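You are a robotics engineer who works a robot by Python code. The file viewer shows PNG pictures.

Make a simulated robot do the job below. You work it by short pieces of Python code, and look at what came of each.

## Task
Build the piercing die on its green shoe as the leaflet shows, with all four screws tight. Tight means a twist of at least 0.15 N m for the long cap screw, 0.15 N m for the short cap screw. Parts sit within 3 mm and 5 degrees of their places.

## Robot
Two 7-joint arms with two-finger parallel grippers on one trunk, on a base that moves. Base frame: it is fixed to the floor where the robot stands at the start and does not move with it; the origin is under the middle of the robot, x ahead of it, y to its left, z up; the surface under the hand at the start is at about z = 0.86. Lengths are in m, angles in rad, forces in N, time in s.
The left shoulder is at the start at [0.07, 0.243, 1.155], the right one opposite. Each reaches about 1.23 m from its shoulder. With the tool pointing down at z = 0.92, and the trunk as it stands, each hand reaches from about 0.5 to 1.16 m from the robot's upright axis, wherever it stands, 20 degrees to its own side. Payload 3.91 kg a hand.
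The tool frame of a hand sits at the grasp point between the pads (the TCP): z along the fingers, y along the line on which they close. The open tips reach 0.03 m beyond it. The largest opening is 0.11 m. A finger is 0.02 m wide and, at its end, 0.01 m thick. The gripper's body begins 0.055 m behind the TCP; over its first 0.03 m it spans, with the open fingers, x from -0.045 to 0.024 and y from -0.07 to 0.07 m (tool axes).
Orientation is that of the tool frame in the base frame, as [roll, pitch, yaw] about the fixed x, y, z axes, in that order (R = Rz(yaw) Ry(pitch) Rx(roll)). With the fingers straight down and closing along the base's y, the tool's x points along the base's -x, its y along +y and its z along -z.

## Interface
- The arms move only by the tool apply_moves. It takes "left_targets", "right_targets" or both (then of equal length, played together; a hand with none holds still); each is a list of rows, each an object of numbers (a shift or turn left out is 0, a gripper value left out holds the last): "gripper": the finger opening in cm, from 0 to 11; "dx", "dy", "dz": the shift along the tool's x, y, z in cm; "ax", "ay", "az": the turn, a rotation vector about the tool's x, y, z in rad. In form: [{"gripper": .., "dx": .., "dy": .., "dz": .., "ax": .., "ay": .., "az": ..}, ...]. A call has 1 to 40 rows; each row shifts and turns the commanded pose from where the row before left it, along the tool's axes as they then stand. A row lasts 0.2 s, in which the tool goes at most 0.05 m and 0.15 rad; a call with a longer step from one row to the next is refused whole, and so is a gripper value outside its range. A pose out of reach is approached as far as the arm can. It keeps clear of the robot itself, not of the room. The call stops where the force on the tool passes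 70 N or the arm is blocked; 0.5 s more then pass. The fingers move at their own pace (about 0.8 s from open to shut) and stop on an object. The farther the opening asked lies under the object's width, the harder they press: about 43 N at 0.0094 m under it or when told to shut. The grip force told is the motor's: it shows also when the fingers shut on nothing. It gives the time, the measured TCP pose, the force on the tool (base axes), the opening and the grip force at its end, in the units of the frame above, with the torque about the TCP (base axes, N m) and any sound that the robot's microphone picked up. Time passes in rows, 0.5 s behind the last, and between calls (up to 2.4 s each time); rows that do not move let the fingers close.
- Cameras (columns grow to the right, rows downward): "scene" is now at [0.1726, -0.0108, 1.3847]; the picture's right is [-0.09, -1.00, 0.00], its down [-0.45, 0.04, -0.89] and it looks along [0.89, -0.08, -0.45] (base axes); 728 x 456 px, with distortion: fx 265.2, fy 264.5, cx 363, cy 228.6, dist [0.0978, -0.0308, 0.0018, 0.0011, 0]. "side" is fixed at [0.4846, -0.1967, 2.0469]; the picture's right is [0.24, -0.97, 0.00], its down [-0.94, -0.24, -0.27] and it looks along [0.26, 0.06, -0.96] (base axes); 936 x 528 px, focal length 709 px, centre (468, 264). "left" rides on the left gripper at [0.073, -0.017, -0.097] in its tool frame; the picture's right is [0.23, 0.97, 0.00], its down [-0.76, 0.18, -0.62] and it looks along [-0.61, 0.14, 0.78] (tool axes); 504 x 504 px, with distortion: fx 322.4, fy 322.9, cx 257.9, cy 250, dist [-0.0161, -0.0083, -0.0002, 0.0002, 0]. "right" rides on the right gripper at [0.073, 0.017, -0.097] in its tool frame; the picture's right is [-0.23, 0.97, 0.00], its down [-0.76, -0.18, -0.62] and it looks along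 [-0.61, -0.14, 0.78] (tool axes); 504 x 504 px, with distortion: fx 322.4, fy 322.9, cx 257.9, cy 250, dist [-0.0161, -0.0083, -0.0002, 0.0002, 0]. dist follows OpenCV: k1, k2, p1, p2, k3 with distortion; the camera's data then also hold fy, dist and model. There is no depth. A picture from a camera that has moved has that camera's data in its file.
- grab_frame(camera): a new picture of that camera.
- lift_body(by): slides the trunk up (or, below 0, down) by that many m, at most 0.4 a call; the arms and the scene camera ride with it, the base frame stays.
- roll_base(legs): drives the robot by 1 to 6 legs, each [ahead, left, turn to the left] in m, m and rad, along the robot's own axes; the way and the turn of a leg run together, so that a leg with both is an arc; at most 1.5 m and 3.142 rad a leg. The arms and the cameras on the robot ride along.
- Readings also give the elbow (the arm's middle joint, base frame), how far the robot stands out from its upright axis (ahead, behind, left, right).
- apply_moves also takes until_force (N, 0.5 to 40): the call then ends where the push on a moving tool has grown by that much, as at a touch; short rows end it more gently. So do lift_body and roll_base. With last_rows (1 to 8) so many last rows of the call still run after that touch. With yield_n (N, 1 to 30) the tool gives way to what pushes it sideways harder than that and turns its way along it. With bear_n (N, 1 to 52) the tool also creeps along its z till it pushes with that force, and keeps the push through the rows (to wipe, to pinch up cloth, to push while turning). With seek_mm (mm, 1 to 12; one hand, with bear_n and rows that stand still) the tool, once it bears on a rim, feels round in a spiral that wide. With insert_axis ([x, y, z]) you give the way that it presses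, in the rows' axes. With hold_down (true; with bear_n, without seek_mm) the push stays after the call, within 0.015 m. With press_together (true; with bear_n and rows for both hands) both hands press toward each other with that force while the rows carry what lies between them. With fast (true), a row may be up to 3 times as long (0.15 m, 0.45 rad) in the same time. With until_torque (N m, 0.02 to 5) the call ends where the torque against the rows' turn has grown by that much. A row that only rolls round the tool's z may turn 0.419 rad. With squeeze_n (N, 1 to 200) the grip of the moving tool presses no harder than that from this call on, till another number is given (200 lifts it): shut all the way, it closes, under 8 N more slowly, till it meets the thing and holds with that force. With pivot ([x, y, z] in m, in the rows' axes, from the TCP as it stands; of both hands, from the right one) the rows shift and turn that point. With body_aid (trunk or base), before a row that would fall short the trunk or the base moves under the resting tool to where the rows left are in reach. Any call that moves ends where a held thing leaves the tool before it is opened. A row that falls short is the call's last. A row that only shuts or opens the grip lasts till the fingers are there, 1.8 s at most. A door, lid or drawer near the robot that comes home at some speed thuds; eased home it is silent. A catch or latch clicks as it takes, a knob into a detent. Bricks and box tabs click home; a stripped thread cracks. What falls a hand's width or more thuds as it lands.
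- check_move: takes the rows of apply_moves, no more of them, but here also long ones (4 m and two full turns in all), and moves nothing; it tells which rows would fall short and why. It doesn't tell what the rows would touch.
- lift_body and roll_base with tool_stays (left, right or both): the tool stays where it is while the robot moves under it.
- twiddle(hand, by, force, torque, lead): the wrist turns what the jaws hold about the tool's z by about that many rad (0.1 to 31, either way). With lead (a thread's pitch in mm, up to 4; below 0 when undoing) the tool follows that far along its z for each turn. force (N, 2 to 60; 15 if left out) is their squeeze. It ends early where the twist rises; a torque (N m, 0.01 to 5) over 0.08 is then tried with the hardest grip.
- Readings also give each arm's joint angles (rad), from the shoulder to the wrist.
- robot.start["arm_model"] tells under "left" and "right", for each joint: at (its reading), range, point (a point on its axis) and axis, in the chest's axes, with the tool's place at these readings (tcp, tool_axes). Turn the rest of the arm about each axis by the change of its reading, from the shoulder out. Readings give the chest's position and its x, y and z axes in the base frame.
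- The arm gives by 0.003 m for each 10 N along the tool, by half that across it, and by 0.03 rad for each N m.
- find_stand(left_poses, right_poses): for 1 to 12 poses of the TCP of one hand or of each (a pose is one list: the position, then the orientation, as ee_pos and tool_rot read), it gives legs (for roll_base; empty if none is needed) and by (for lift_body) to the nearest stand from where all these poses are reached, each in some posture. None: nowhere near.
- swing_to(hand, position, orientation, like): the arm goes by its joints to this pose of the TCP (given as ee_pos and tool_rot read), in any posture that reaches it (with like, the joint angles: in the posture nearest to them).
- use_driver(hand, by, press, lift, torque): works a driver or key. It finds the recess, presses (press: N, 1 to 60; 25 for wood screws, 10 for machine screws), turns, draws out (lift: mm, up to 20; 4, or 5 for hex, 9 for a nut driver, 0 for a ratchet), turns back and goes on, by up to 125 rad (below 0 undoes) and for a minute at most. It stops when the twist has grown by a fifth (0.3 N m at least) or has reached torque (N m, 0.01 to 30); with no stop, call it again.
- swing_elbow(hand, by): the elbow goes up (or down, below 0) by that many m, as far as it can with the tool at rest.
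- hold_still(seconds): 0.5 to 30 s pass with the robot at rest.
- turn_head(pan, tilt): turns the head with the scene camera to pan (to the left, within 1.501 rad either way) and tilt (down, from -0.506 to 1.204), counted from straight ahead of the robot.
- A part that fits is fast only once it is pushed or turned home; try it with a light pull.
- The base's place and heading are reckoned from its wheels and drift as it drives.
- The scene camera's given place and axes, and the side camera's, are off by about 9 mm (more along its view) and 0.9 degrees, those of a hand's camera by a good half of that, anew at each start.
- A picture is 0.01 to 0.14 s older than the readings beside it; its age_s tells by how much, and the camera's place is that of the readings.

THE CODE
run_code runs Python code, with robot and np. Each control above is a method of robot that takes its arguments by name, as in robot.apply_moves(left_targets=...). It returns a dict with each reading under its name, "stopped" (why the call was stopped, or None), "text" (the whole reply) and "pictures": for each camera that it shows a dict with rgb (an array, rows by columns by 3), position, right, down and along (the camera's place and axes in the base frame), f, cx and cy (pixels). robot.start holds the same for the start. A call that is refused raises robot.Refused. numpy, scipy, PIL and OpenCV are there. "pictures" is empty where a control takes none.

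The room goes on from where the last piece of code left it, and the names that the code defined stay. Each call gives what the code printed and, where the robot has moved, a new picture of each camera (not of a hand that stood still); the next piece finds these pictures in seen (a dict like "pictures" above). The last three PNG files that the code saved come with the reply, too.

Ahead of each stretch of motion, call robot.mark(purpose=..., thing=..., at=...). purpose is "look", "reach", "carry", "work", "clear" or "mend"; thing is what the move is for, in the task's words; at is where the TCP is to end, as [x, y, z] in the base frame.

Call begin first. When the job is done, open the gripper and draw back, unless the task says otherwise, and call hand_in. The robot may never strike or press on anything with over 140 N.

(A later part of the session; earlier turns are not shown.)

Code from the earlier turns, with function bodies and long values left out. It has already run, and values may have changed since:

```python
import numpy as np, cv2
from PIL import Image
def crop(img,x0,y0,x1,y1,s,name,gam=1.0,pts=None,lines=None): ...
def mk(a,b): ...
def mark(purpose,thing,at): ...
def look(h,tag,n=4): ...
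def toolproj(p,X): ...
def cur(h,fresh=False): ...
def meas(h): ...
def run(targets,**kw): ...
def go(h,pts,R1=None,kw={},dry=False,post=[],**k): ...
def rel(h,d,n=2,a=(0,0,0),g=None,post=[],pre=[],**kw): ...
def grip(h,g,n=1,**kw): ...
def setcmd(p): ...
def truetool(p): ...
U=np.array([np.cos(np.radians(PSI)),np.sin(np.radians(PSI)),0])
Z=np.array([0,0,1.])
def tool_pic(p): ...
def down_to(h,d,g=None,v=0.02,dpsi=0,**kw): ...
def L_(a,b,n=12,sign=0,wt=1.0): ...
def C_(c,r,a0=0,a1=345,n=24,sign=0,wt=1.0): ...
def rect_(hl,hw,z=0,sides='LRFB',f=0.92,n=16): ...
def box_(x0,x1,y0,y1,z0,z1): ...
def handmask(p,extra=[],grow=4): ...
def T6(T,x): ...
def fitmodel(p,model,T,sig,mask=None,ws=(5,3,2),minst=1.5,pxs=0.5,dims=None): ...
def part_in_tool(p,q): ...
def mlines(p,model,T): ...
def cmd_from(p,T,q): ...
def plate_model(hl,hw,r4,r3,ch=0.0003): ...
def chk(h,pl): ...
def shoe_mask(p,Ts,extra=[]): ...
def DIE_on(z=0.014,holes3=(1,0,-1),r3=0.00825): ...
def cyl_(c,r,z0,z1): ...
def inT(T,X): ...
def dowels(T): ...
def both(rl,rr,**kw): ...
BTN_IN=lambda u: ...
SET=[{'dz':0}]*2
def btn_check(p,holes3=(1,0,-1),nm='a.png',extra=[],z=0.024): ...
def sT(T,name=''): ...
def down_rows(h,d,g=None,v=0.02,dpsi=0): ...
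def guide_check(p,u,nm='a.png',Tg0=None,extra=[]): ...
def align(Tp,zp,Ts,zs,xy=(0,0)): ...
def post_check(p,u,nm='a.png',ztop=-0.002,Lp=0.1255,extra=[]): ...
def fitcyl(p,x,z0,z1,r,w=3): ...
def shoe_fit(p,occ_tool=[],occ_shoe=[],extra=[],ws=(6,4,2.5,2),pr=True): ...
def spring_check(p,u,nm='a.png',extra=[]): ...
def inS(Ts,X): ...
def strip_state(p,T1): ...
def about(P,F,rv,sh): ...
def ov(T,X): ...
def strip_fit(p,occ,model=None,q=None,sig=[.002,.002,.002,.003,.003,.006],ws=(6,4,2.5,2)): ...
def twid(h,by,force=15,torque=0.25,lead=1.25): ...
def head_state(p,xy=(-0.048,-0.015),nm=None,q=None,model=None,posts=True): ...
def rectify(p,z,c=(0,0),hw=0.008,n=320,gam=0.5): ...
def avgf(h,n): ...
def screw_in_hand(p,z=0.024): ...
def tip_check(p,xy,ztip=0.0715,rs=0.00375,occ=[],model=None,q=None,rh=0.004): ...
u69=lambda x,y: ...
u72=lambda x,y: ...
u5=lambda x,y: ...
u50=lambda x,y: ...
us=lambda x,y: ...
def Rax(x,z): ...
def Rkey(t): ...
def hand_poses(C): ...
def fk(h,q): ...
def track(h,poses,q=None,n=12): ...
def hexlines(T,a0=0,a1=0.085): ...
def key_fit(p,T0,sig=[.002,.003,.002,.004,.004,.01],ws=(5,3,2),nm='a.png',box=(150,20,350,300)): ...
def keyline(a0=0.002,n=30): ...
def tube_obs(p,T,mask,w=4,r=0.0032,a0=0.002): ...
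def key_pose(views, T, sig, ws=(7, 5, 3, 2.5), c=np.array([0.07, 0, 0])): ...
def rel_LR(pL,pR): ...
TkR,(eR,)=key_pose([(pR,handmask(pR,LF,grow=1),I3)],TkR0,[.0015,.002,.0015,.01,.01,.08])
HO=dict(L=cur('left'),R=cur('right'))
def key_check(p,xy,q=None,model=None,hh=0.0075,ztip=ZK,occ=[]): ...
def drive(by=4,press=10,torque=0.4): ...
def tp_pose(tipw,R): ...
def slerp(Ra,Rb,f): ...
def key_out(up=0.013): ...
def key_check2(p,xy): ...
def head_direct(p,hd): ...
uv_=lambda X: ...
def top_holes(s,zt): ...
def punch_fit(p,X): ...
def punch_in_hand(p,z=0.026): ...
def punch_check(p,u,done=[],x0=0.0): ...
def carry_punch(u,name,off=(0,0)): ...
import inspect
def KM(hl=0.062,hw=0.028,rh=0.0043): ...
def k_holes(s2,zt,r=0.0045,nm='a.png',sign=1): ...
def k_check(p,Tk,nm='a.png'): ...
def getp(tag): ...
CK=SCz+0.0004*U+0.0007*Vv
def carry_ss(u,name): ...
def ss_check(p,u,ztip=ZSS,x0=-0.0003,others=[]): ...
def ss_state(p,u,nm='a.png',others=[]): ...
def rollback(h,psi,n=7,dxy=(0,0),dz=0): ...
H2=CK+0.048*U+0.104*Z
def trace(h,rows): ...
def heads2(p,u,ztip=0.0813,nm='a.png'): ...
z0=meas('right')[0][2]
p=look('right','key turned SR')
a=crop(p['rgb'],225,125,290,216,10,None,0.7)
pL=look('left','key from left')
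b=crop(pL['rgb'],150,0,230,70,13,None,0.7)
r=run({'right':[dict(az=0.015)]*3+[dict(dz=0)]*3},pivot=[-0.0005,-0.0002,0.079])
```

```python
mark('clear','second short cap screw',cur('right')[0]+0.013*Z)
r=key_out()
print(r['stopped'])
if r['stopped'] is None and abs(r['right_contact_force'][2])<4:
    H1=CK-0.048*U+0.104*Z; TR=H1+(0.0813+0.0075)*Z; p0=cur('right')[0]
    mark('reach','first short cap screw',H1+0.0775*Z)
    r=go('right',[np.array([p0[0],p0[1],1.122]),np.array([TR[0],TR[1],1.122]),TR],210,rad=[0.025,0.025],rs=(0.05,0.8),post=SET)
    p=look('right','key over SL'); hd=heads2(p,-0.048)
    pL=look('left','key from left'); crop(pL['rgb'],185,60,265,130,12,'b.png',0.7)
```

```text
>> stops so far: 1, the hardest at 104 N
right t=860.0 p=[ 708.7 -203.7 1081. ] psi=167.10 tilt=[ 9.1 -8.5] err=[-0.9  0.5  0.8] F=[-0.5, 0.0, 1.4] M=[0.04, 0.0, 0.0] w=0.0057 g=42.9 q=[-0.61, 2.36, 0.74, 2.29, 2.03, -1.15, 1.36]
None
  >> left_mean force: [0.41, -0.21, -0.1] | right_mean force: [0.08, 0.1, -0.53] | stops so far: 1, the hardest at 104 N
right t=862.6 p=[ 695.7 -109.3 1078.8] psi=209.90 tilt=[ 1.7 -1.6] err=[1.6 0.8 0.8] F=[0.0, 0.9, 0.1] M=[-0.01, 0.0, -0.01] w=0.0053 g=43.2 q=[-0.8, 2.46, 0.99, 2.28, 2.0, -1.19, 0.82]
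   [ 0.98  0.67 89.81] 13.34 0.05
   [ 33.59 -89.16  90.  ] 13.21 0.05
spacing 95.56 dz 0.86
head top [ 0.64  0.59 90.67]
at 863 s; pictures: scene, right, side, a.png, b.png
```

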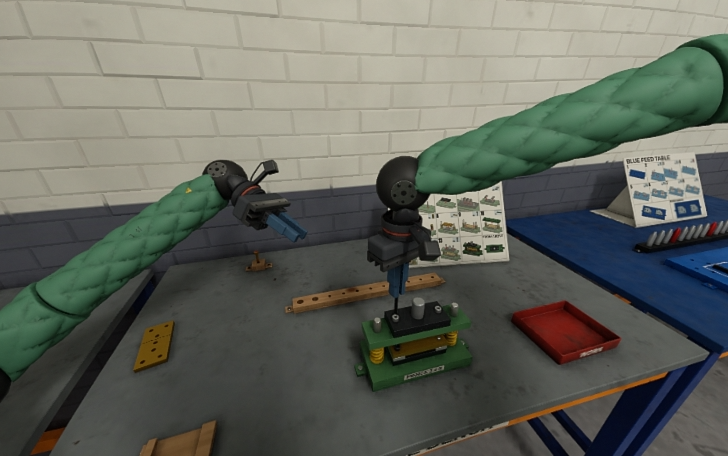

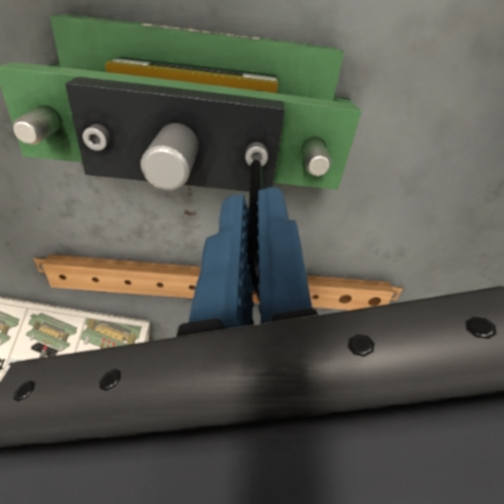

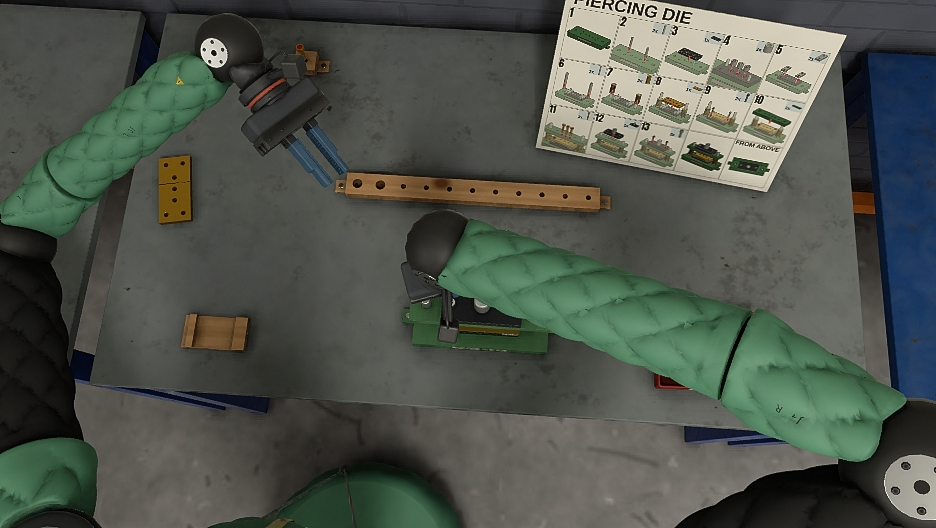

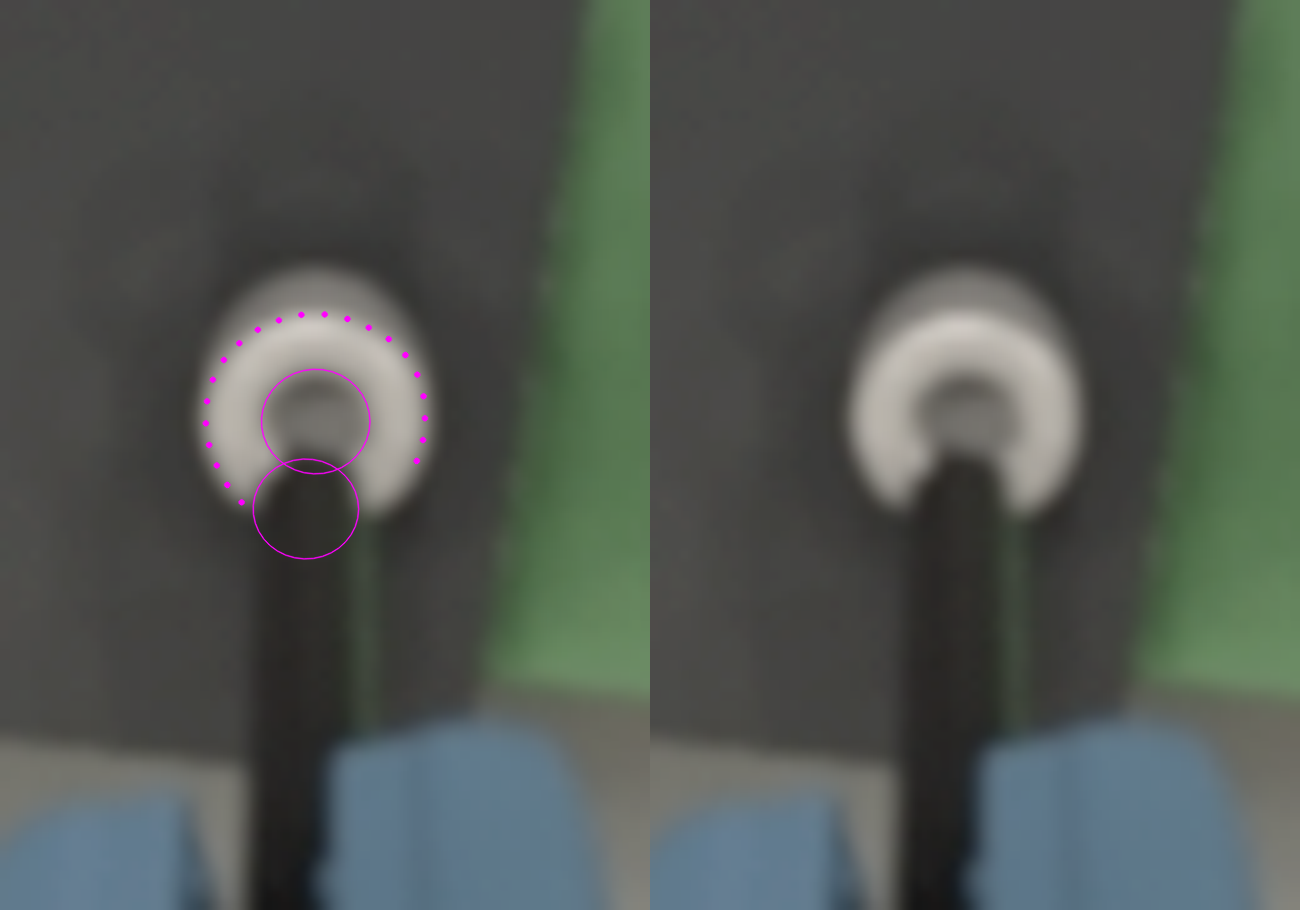

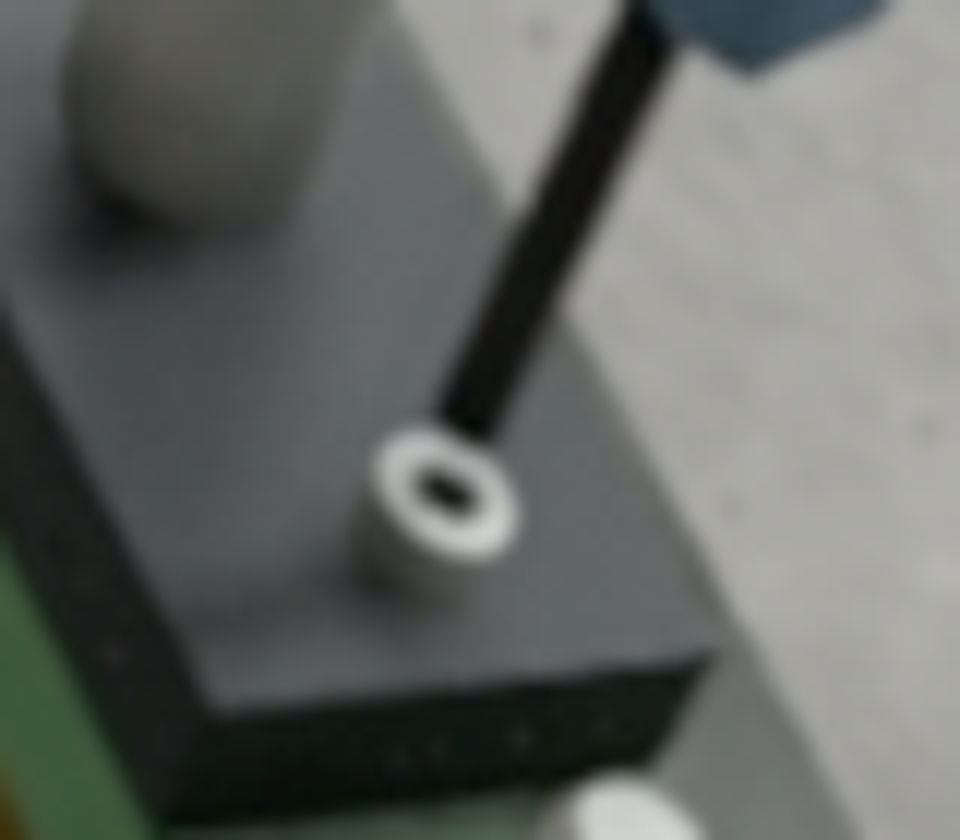

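```python
r=rel('right',[0.0003,0.0004,0.0068],3,post=SET)
p=look('right','key over SL2'); hd=heads2(p,-0.048)
pL=look('left','key from left'); crop(pL['rgb'],185,60,265,130,12,'b.png',0.7)
```

```text
>> left_mean force: [0.04, 0.06, -0.23] | right_mean force: [-0.07, 0.06, -0.11] | stops so far: 1, the hardest at 104 N
right t=863.7 p=[ 695.5 -108.7 1070.7] psi=210.03 tilt=[ 1.3 -3.2] err=[ 1.1  0.9 -0.8] F=[0.1, 0.0, 0.0] M=[-0.05, 0.0, 0.05] w=0.0053 g=43.4 q=[-0.8, 2.46, 0.98, 2.28, 1.99, -1.18, 0.83]
   [ 1.18  0.29 81.76] 13.28 0.06
   [ 33.52 -89.24  82.08] 13.15 0.05
spacing 95.19 dz 1.52
head top [ 0.55  0.14 83.28]
at 864 s; pictures: scene, right, side, a.png, b.png
```

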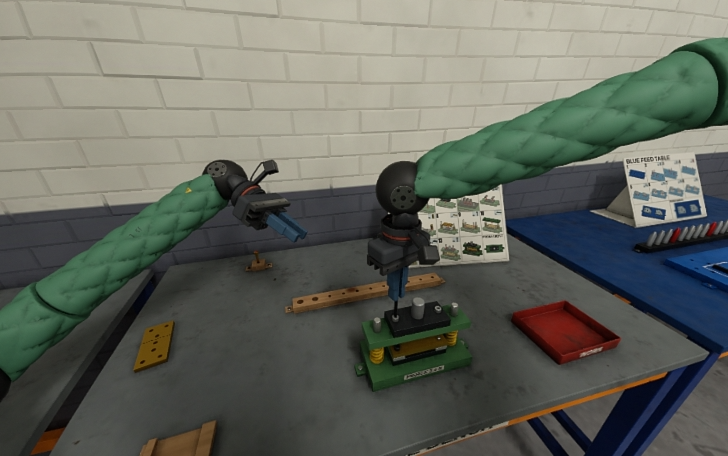

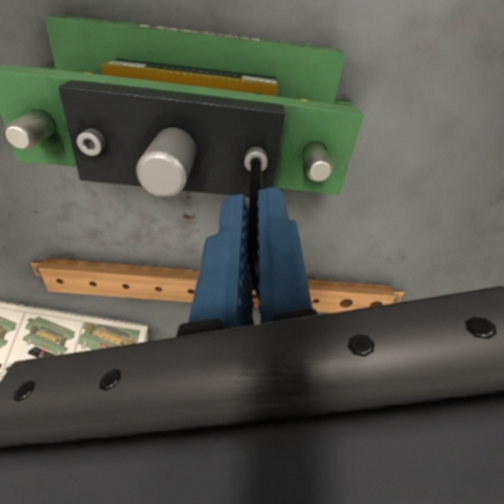

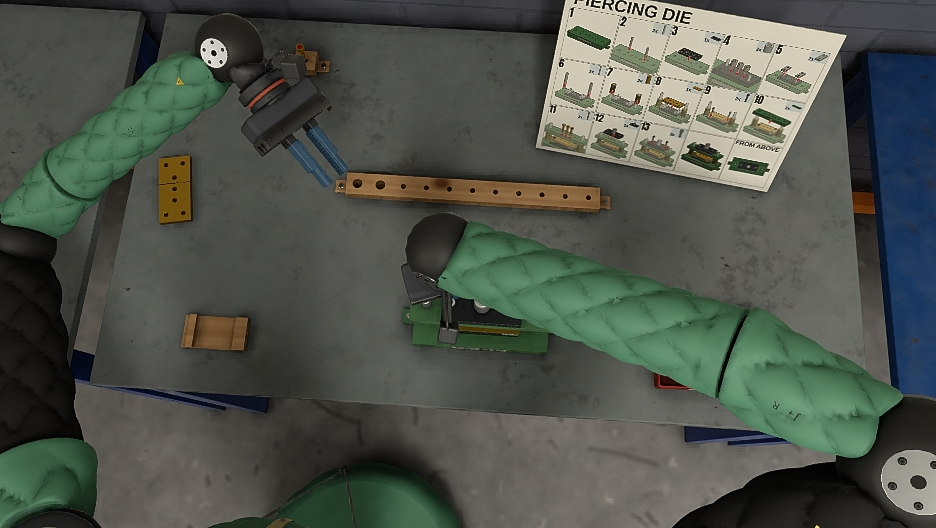

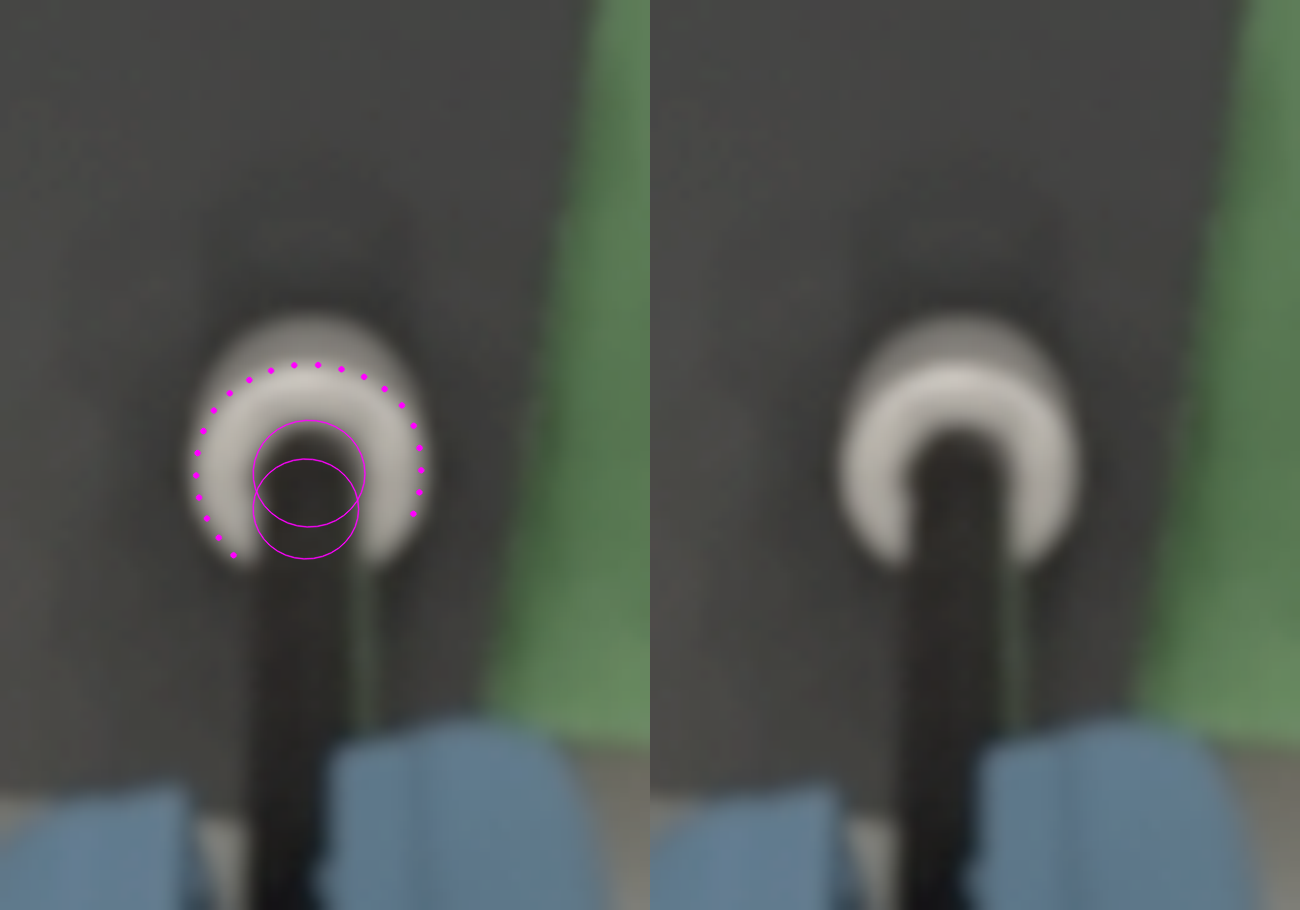

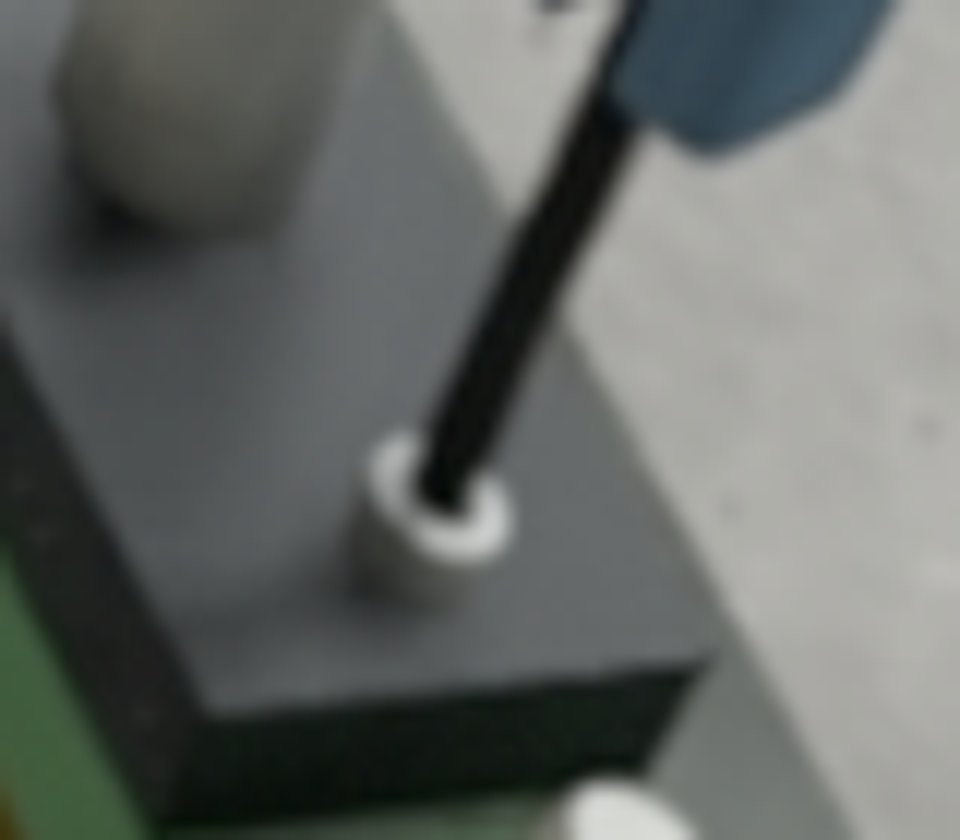

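```python
mark('work','first short cap screw',H1+0.0775*Z)
z0=meas('right')[0][2]
r=run({'right':[dict(dx=0.065,dy=0.005,dz=0.05),dict(dz=0),dict(dz=0)]+[dict(az=0.05)]*32},bear_n=8,until_torque=0.32,pivot=[-0.0003,0.0,0.081])
print('sank',round((z0-meas('right')[0][2])*1000,2)); print(r['right_moment'])
p=look('right','key turned SL'); a=crop(p['rgb'],225,125,290,216,10,None,0.7)
pL=look('left','key from left'); b=crop(pL['rgb'],185,60,265,130,13,None,0.7); Image.fromarray(np.hstack([a,b])).save('a.png')
```

```text
>> stops so far: 1, the hardest at 104 N | stopped in row 29 (right hand): the torque grew by the amount asked; the commanded pose is now the measured one
right t=872.5 p=[ 695.7 -108.2 1066.9] psi=139.66 tilt=[-5.1 -6.3] err=[ 1.8  1.6 -4. ] F=[-0.7, 0.4, 0.8] M=[0.0, 0.06, 0.07] w=0.0054 g=43.2 q=[-0.64, 2.57, 0.79, 2.28, 2.1, -1.01, 1.96]
sank 3.77
[0.0, 0.06, 0.07]
at 872 s; pictures: scene, right, side, a.png
```

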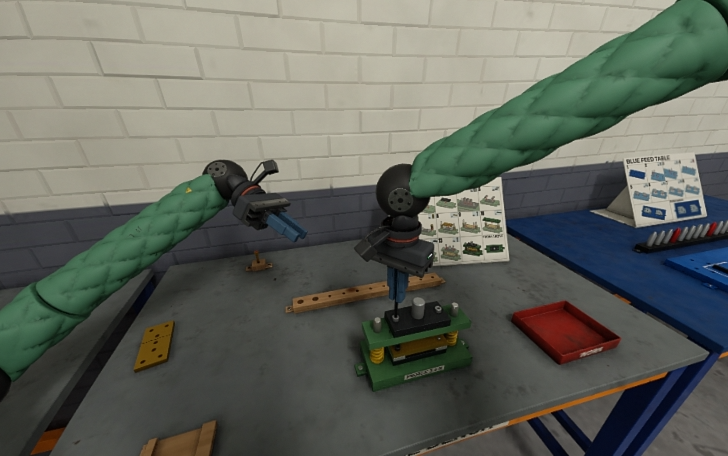

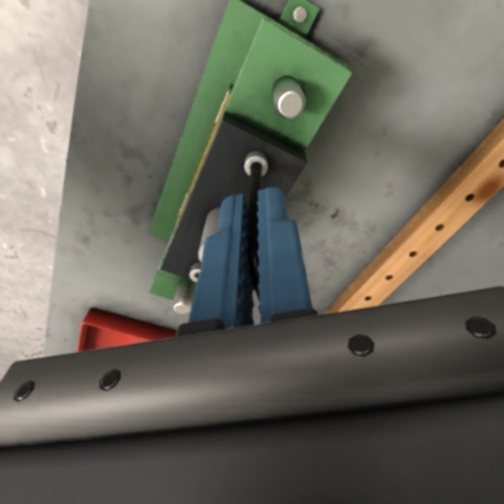

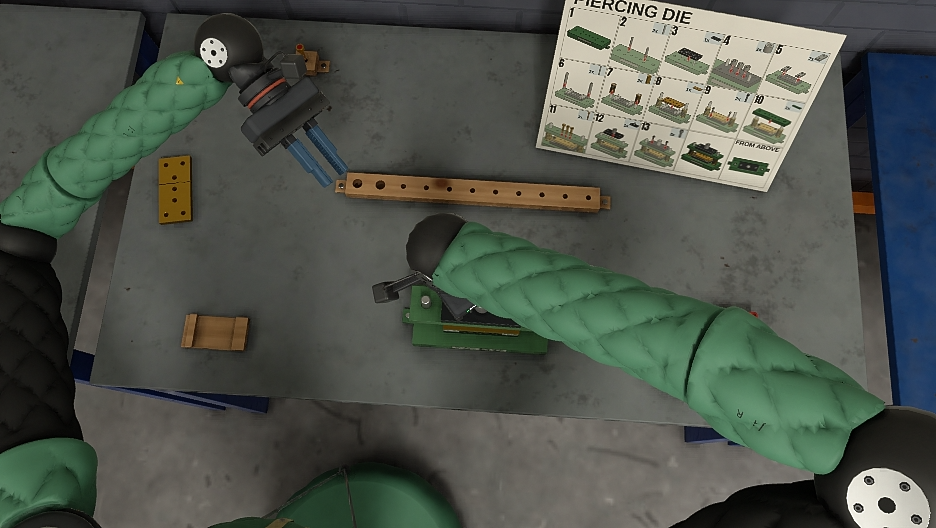

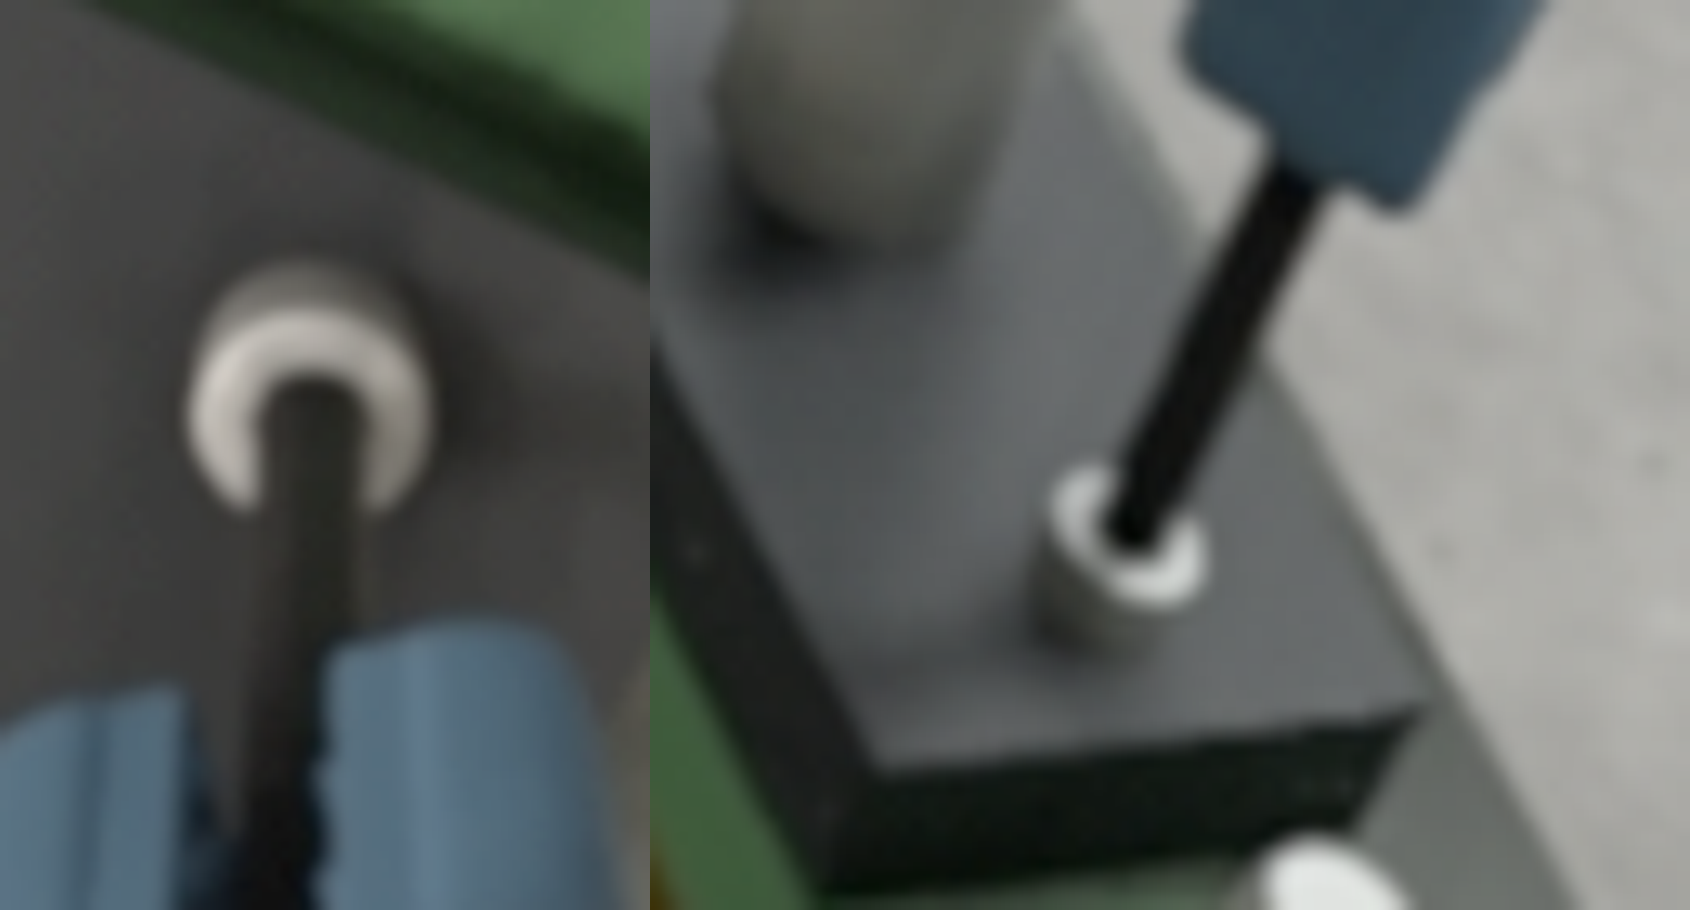

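```python
r=run({'right':[dict(az=0.016)]*3+[dict(dz=0)]*3},pivot=[-0.0003,0.0,0.079])
print(r['right_moment'])
```

```text
>> left_mean force: [-0.08, 0.13, 0.07] | right_mean force: [-0.24, -1.67, 1.43] | stops so far: 1, the hardest at 104 N
right t=873.7 p=[ 693.2 -108.  1067.9] psi=137.16 tilt=[ -3.2 -11.2] err=[-2.5  0.2  0.9] F=[-0.8, -2.0, 2.8] M=[-0.04, 0.01, 0.28] w=0.0054 g=43.0 q=[-0.7, 2.53, 0.86, 2.29, 2.05, -1.08, 2.05]
[-0.04, 0.01, 0.28]
at 874 s; pictures: scene, side
```

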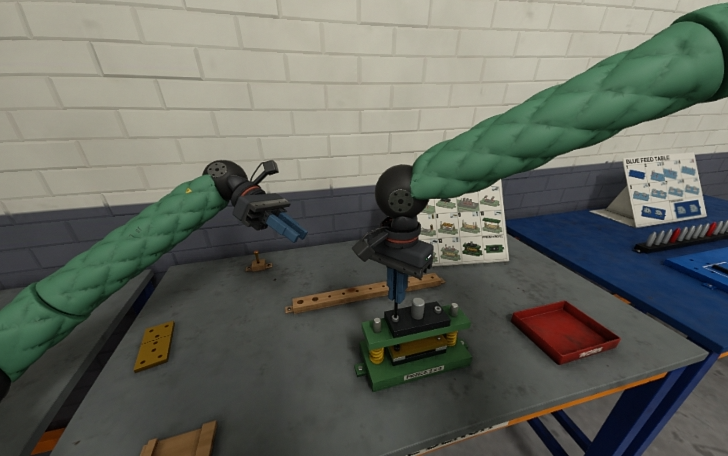

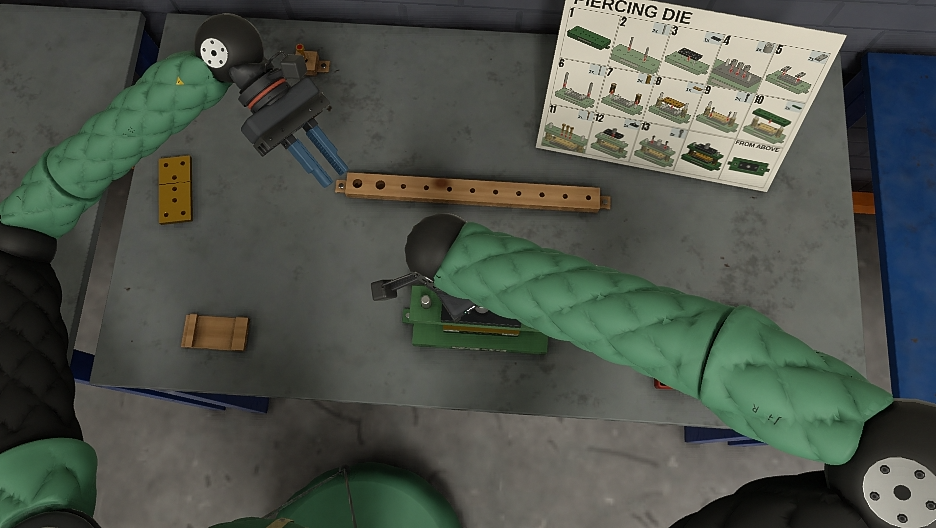

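```python
mark('clear','first short cap screw',cur('right')[0]+0.013*Z)
r=key_out()
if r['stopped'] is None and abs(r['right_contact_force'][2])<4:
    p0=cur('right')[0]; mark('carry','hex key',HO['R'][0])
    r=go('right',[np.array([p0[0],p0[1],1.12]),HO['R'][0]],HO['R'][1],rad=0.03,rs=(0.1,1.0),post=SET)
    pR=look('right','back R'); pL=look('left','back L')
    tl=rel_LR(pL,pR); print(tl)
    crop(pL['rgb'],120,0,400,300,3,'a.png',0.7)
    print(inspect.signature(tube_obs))
```

```text
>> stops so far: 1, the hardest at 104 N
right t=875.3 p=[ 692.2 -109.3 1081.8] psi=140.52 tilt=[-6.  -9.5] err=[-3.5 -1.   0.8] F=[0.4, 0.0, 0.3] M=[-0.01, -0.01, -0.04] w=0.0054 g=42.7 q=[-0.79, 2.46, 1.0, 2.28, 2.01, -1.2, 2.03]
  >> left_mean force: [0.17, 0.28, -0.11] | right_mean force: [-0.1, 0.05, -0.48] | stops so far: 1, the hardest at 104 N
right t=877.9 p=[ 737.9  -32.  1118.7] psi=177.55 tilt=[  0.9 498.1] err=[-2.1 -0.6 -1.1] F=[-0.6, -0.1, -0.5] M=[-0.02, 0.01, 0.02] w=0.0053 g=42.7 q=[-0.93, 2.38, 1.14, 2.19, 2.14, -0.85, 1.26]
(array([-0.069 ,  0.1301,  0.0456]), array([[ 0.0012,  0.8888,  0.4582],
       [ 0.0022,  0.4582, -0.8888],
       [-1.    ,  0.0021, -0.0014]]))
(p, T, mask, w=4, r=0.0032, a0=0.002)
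at 878 s; pictures: scene, right, side, a.png
```

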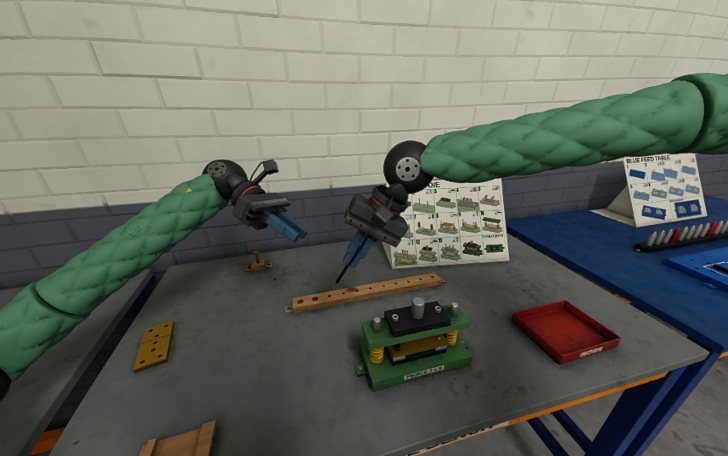

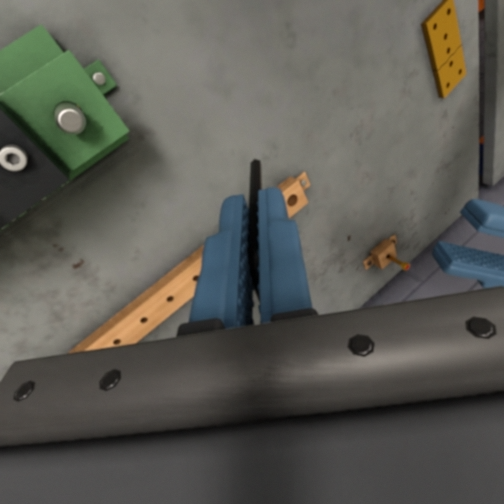

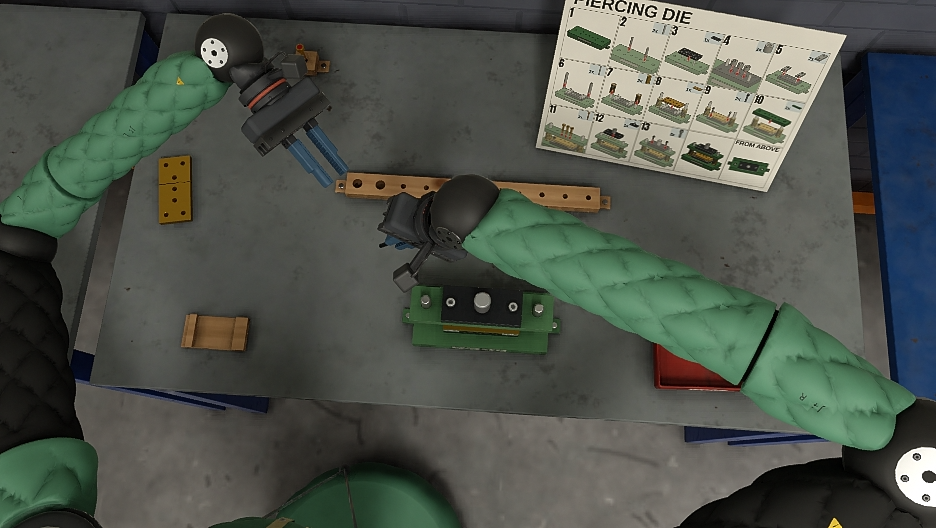

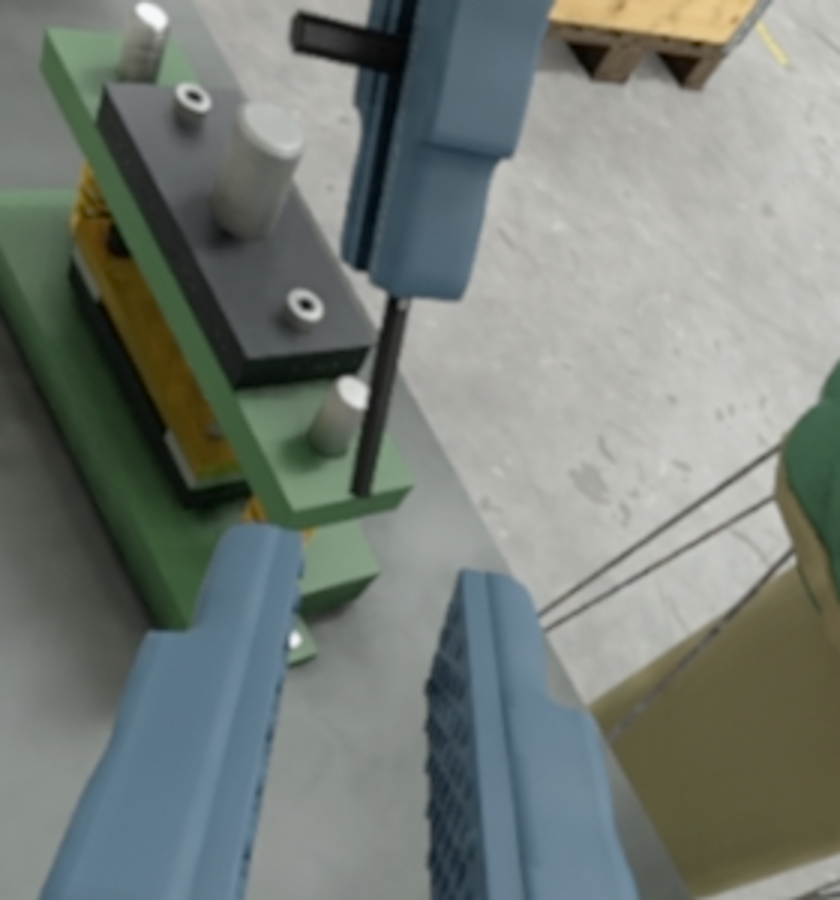

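```python
def key_in_left(pL,pR):
    t,R=rel_LR(pL,pR); tip=(np.array([-0.0003,0,0.0813])-t)@R; Rk=R.T@TkR[1]
    return tip,Rk
tip,Rk=key_in_left(pL,pR); print(tip*1000, toolproj(pL,tip), toolproj(pL,tip+Rk[:,0]*0.051))
mark('reach','hex key',HO['L'][0])
p0,R0=cur('left'); d=np.array([tip[0]+0.0355,tip[1]*0.5,tip[2]-0.0248-0.022])
r=go('left',[p0+R0@d],R0,post=SET)
pR=look('right','back R2'); pL=look('left','back L2')
tip,Rk=key_in_left(pL,pR); print(tip*1000); print(Rk)
L=[toolproj(pL,np.array([tip+Rk[:,0]*a+Rk[:,1]*0 for a in np.linspace(0,0.051,10)])+np.array([0,s_*0.003,0])) for s_ in(1,-1)]
a=crop(pL['rgb'],150,20,370,320,3,None,0.7,lines=L); b=crop(pR['rgb'],200,100,400,300,4.5,None,0.7); Image.fromarray(np.hstack([a,b])).save('a.png')
```

```text
[-35.9376   1.5126 147.0498] [[240.7745 166.2338]] [[255.063   95.7794]]
  >> left_mean force: [-0.41, -0.05, -0.04] | right_mean force: [0.28, 0.03, 0.1] | stops so far: 1, the hardest at 104 N
left t=879.4 p=[ 762.2   24.4 1099.5] psi=269.68 tilt=[-503.1 -749.4] err=[ 0.4 -0.2  0.9] F=[0.1, 0.2, 0.3] M=[0.0, 0.01, 0.02] w=0.0193 g=0.0 q=[1.09, 0.66, -0.88, 1.97, -0.88, 1.36, -0.63]
[-36.3558   0.8711  46.3736]
[[ 1.     -0.0026  0.0076]
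 [-0.0059 -0.8815  0.4721]
 [ 0.0055 -0.4721 -0.8815]]
at 879 s; pictures: scene, left, side, a.png
```

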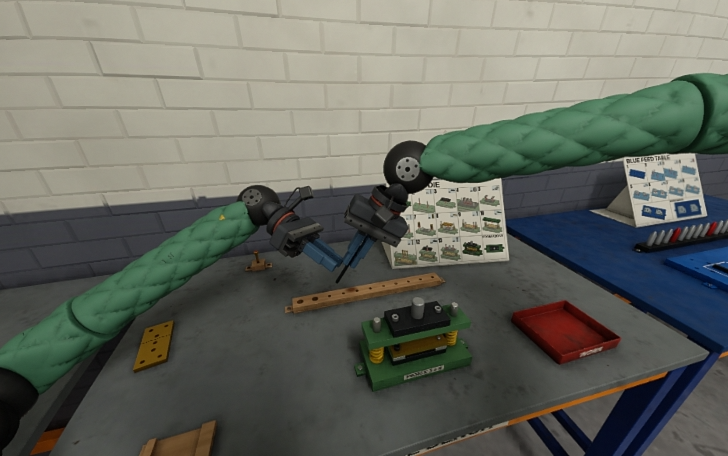

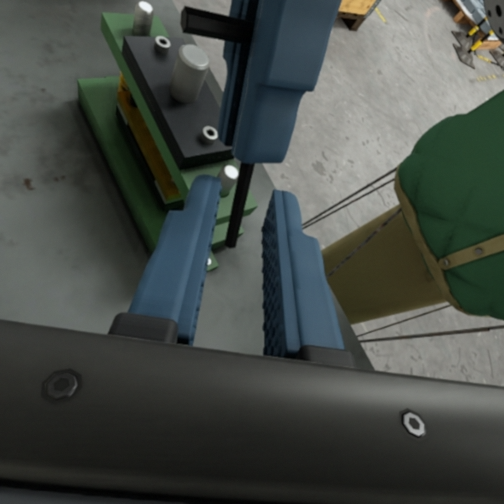

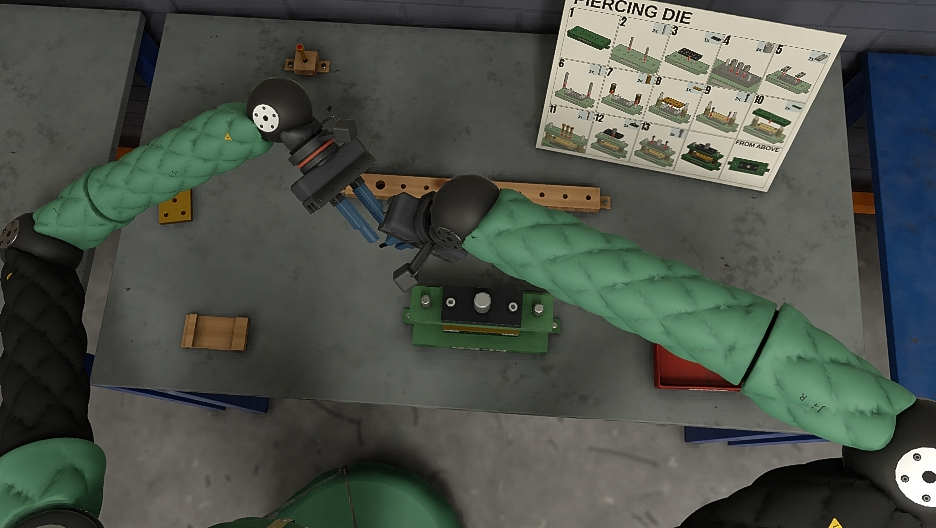

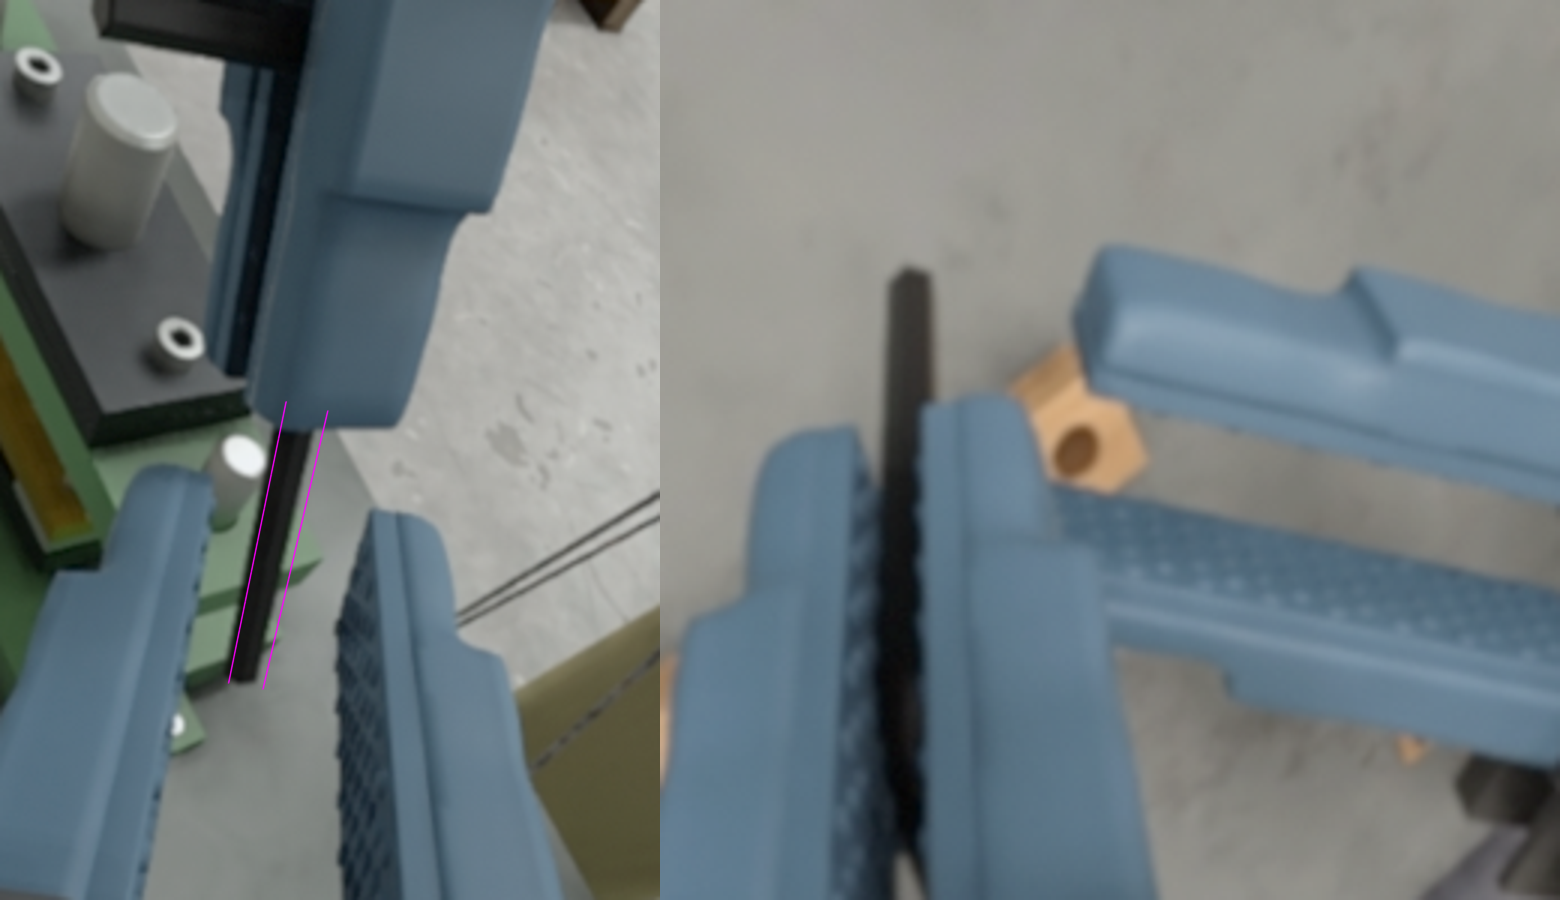

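```python
r=rel('left',[-0.0005,0.0002,0.0216],6,until_force=5)
pR=look('right','back R3'); pL=look('left','back L3')
tip,Rk=key_in_left(pL,pR); print(tip*1000)
L=[toolproj(pL,np.array([tip+Rk[:,0]*a for a in np.linspace(0,0.051,10)])+np.array([0,s_*0.003,0])) for s_ in(1,-1)]
a=crop(pL['rgb'],150,20,370,320,3,None,0.7,lines=L); b=crop(pR['rgb'],160,100,360,300,4.5,None,0.7); Image.fromarray(np.hstack([a,b])).save('a.png')
if r['stopped'] is None and abs(tip[1])<0.002 and 0.021<tip[2]<0.027:
    r=grip('left',0); print(r['right_contact_force'],r['right_moment'])
```

```text
>> stops so far: 1, the hardest at 104 N
left t=881.1 p=[ 749.8    8.2 1088.8] psi=269.60 tilt=[-501.6 -749.6] err=[-1.2 -0.4 -0.5] F=[0.1, -0.7, 0.9] M=[0.01, -0.01, -0.02] w=0.0193 g=0.1 q=[1.08, 0.65, -0.9, 2.0, -0.91, 1.33, -0.62]
[-34.1227  -0.2272  22.9004]
  >> left_mean force: [0.79, -0.83, -0.42] | right_mean force: [-0.73, 0.63, 0.12] | stops so far: 1, the hardest at 104 N
left t=881.7 p=[ 750.6    7.9 1088.3] psi=270.16 tilt=[-502.4 -750.3] err=[-0.3 -0.6 -0.9] F=[1.7, -1.1, -0.2] M=[0.07, 0.08, 0.06] w=0.005 g=42.8 q=[1.08, 0.65, -0.9, 1.99, -0.91, 1.33, -0.61]
[-1.3, 1.6, -0.4] [-0.03, 0.01, 0.05]
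at 882 s; pictures: scene, left, side, a.png
```

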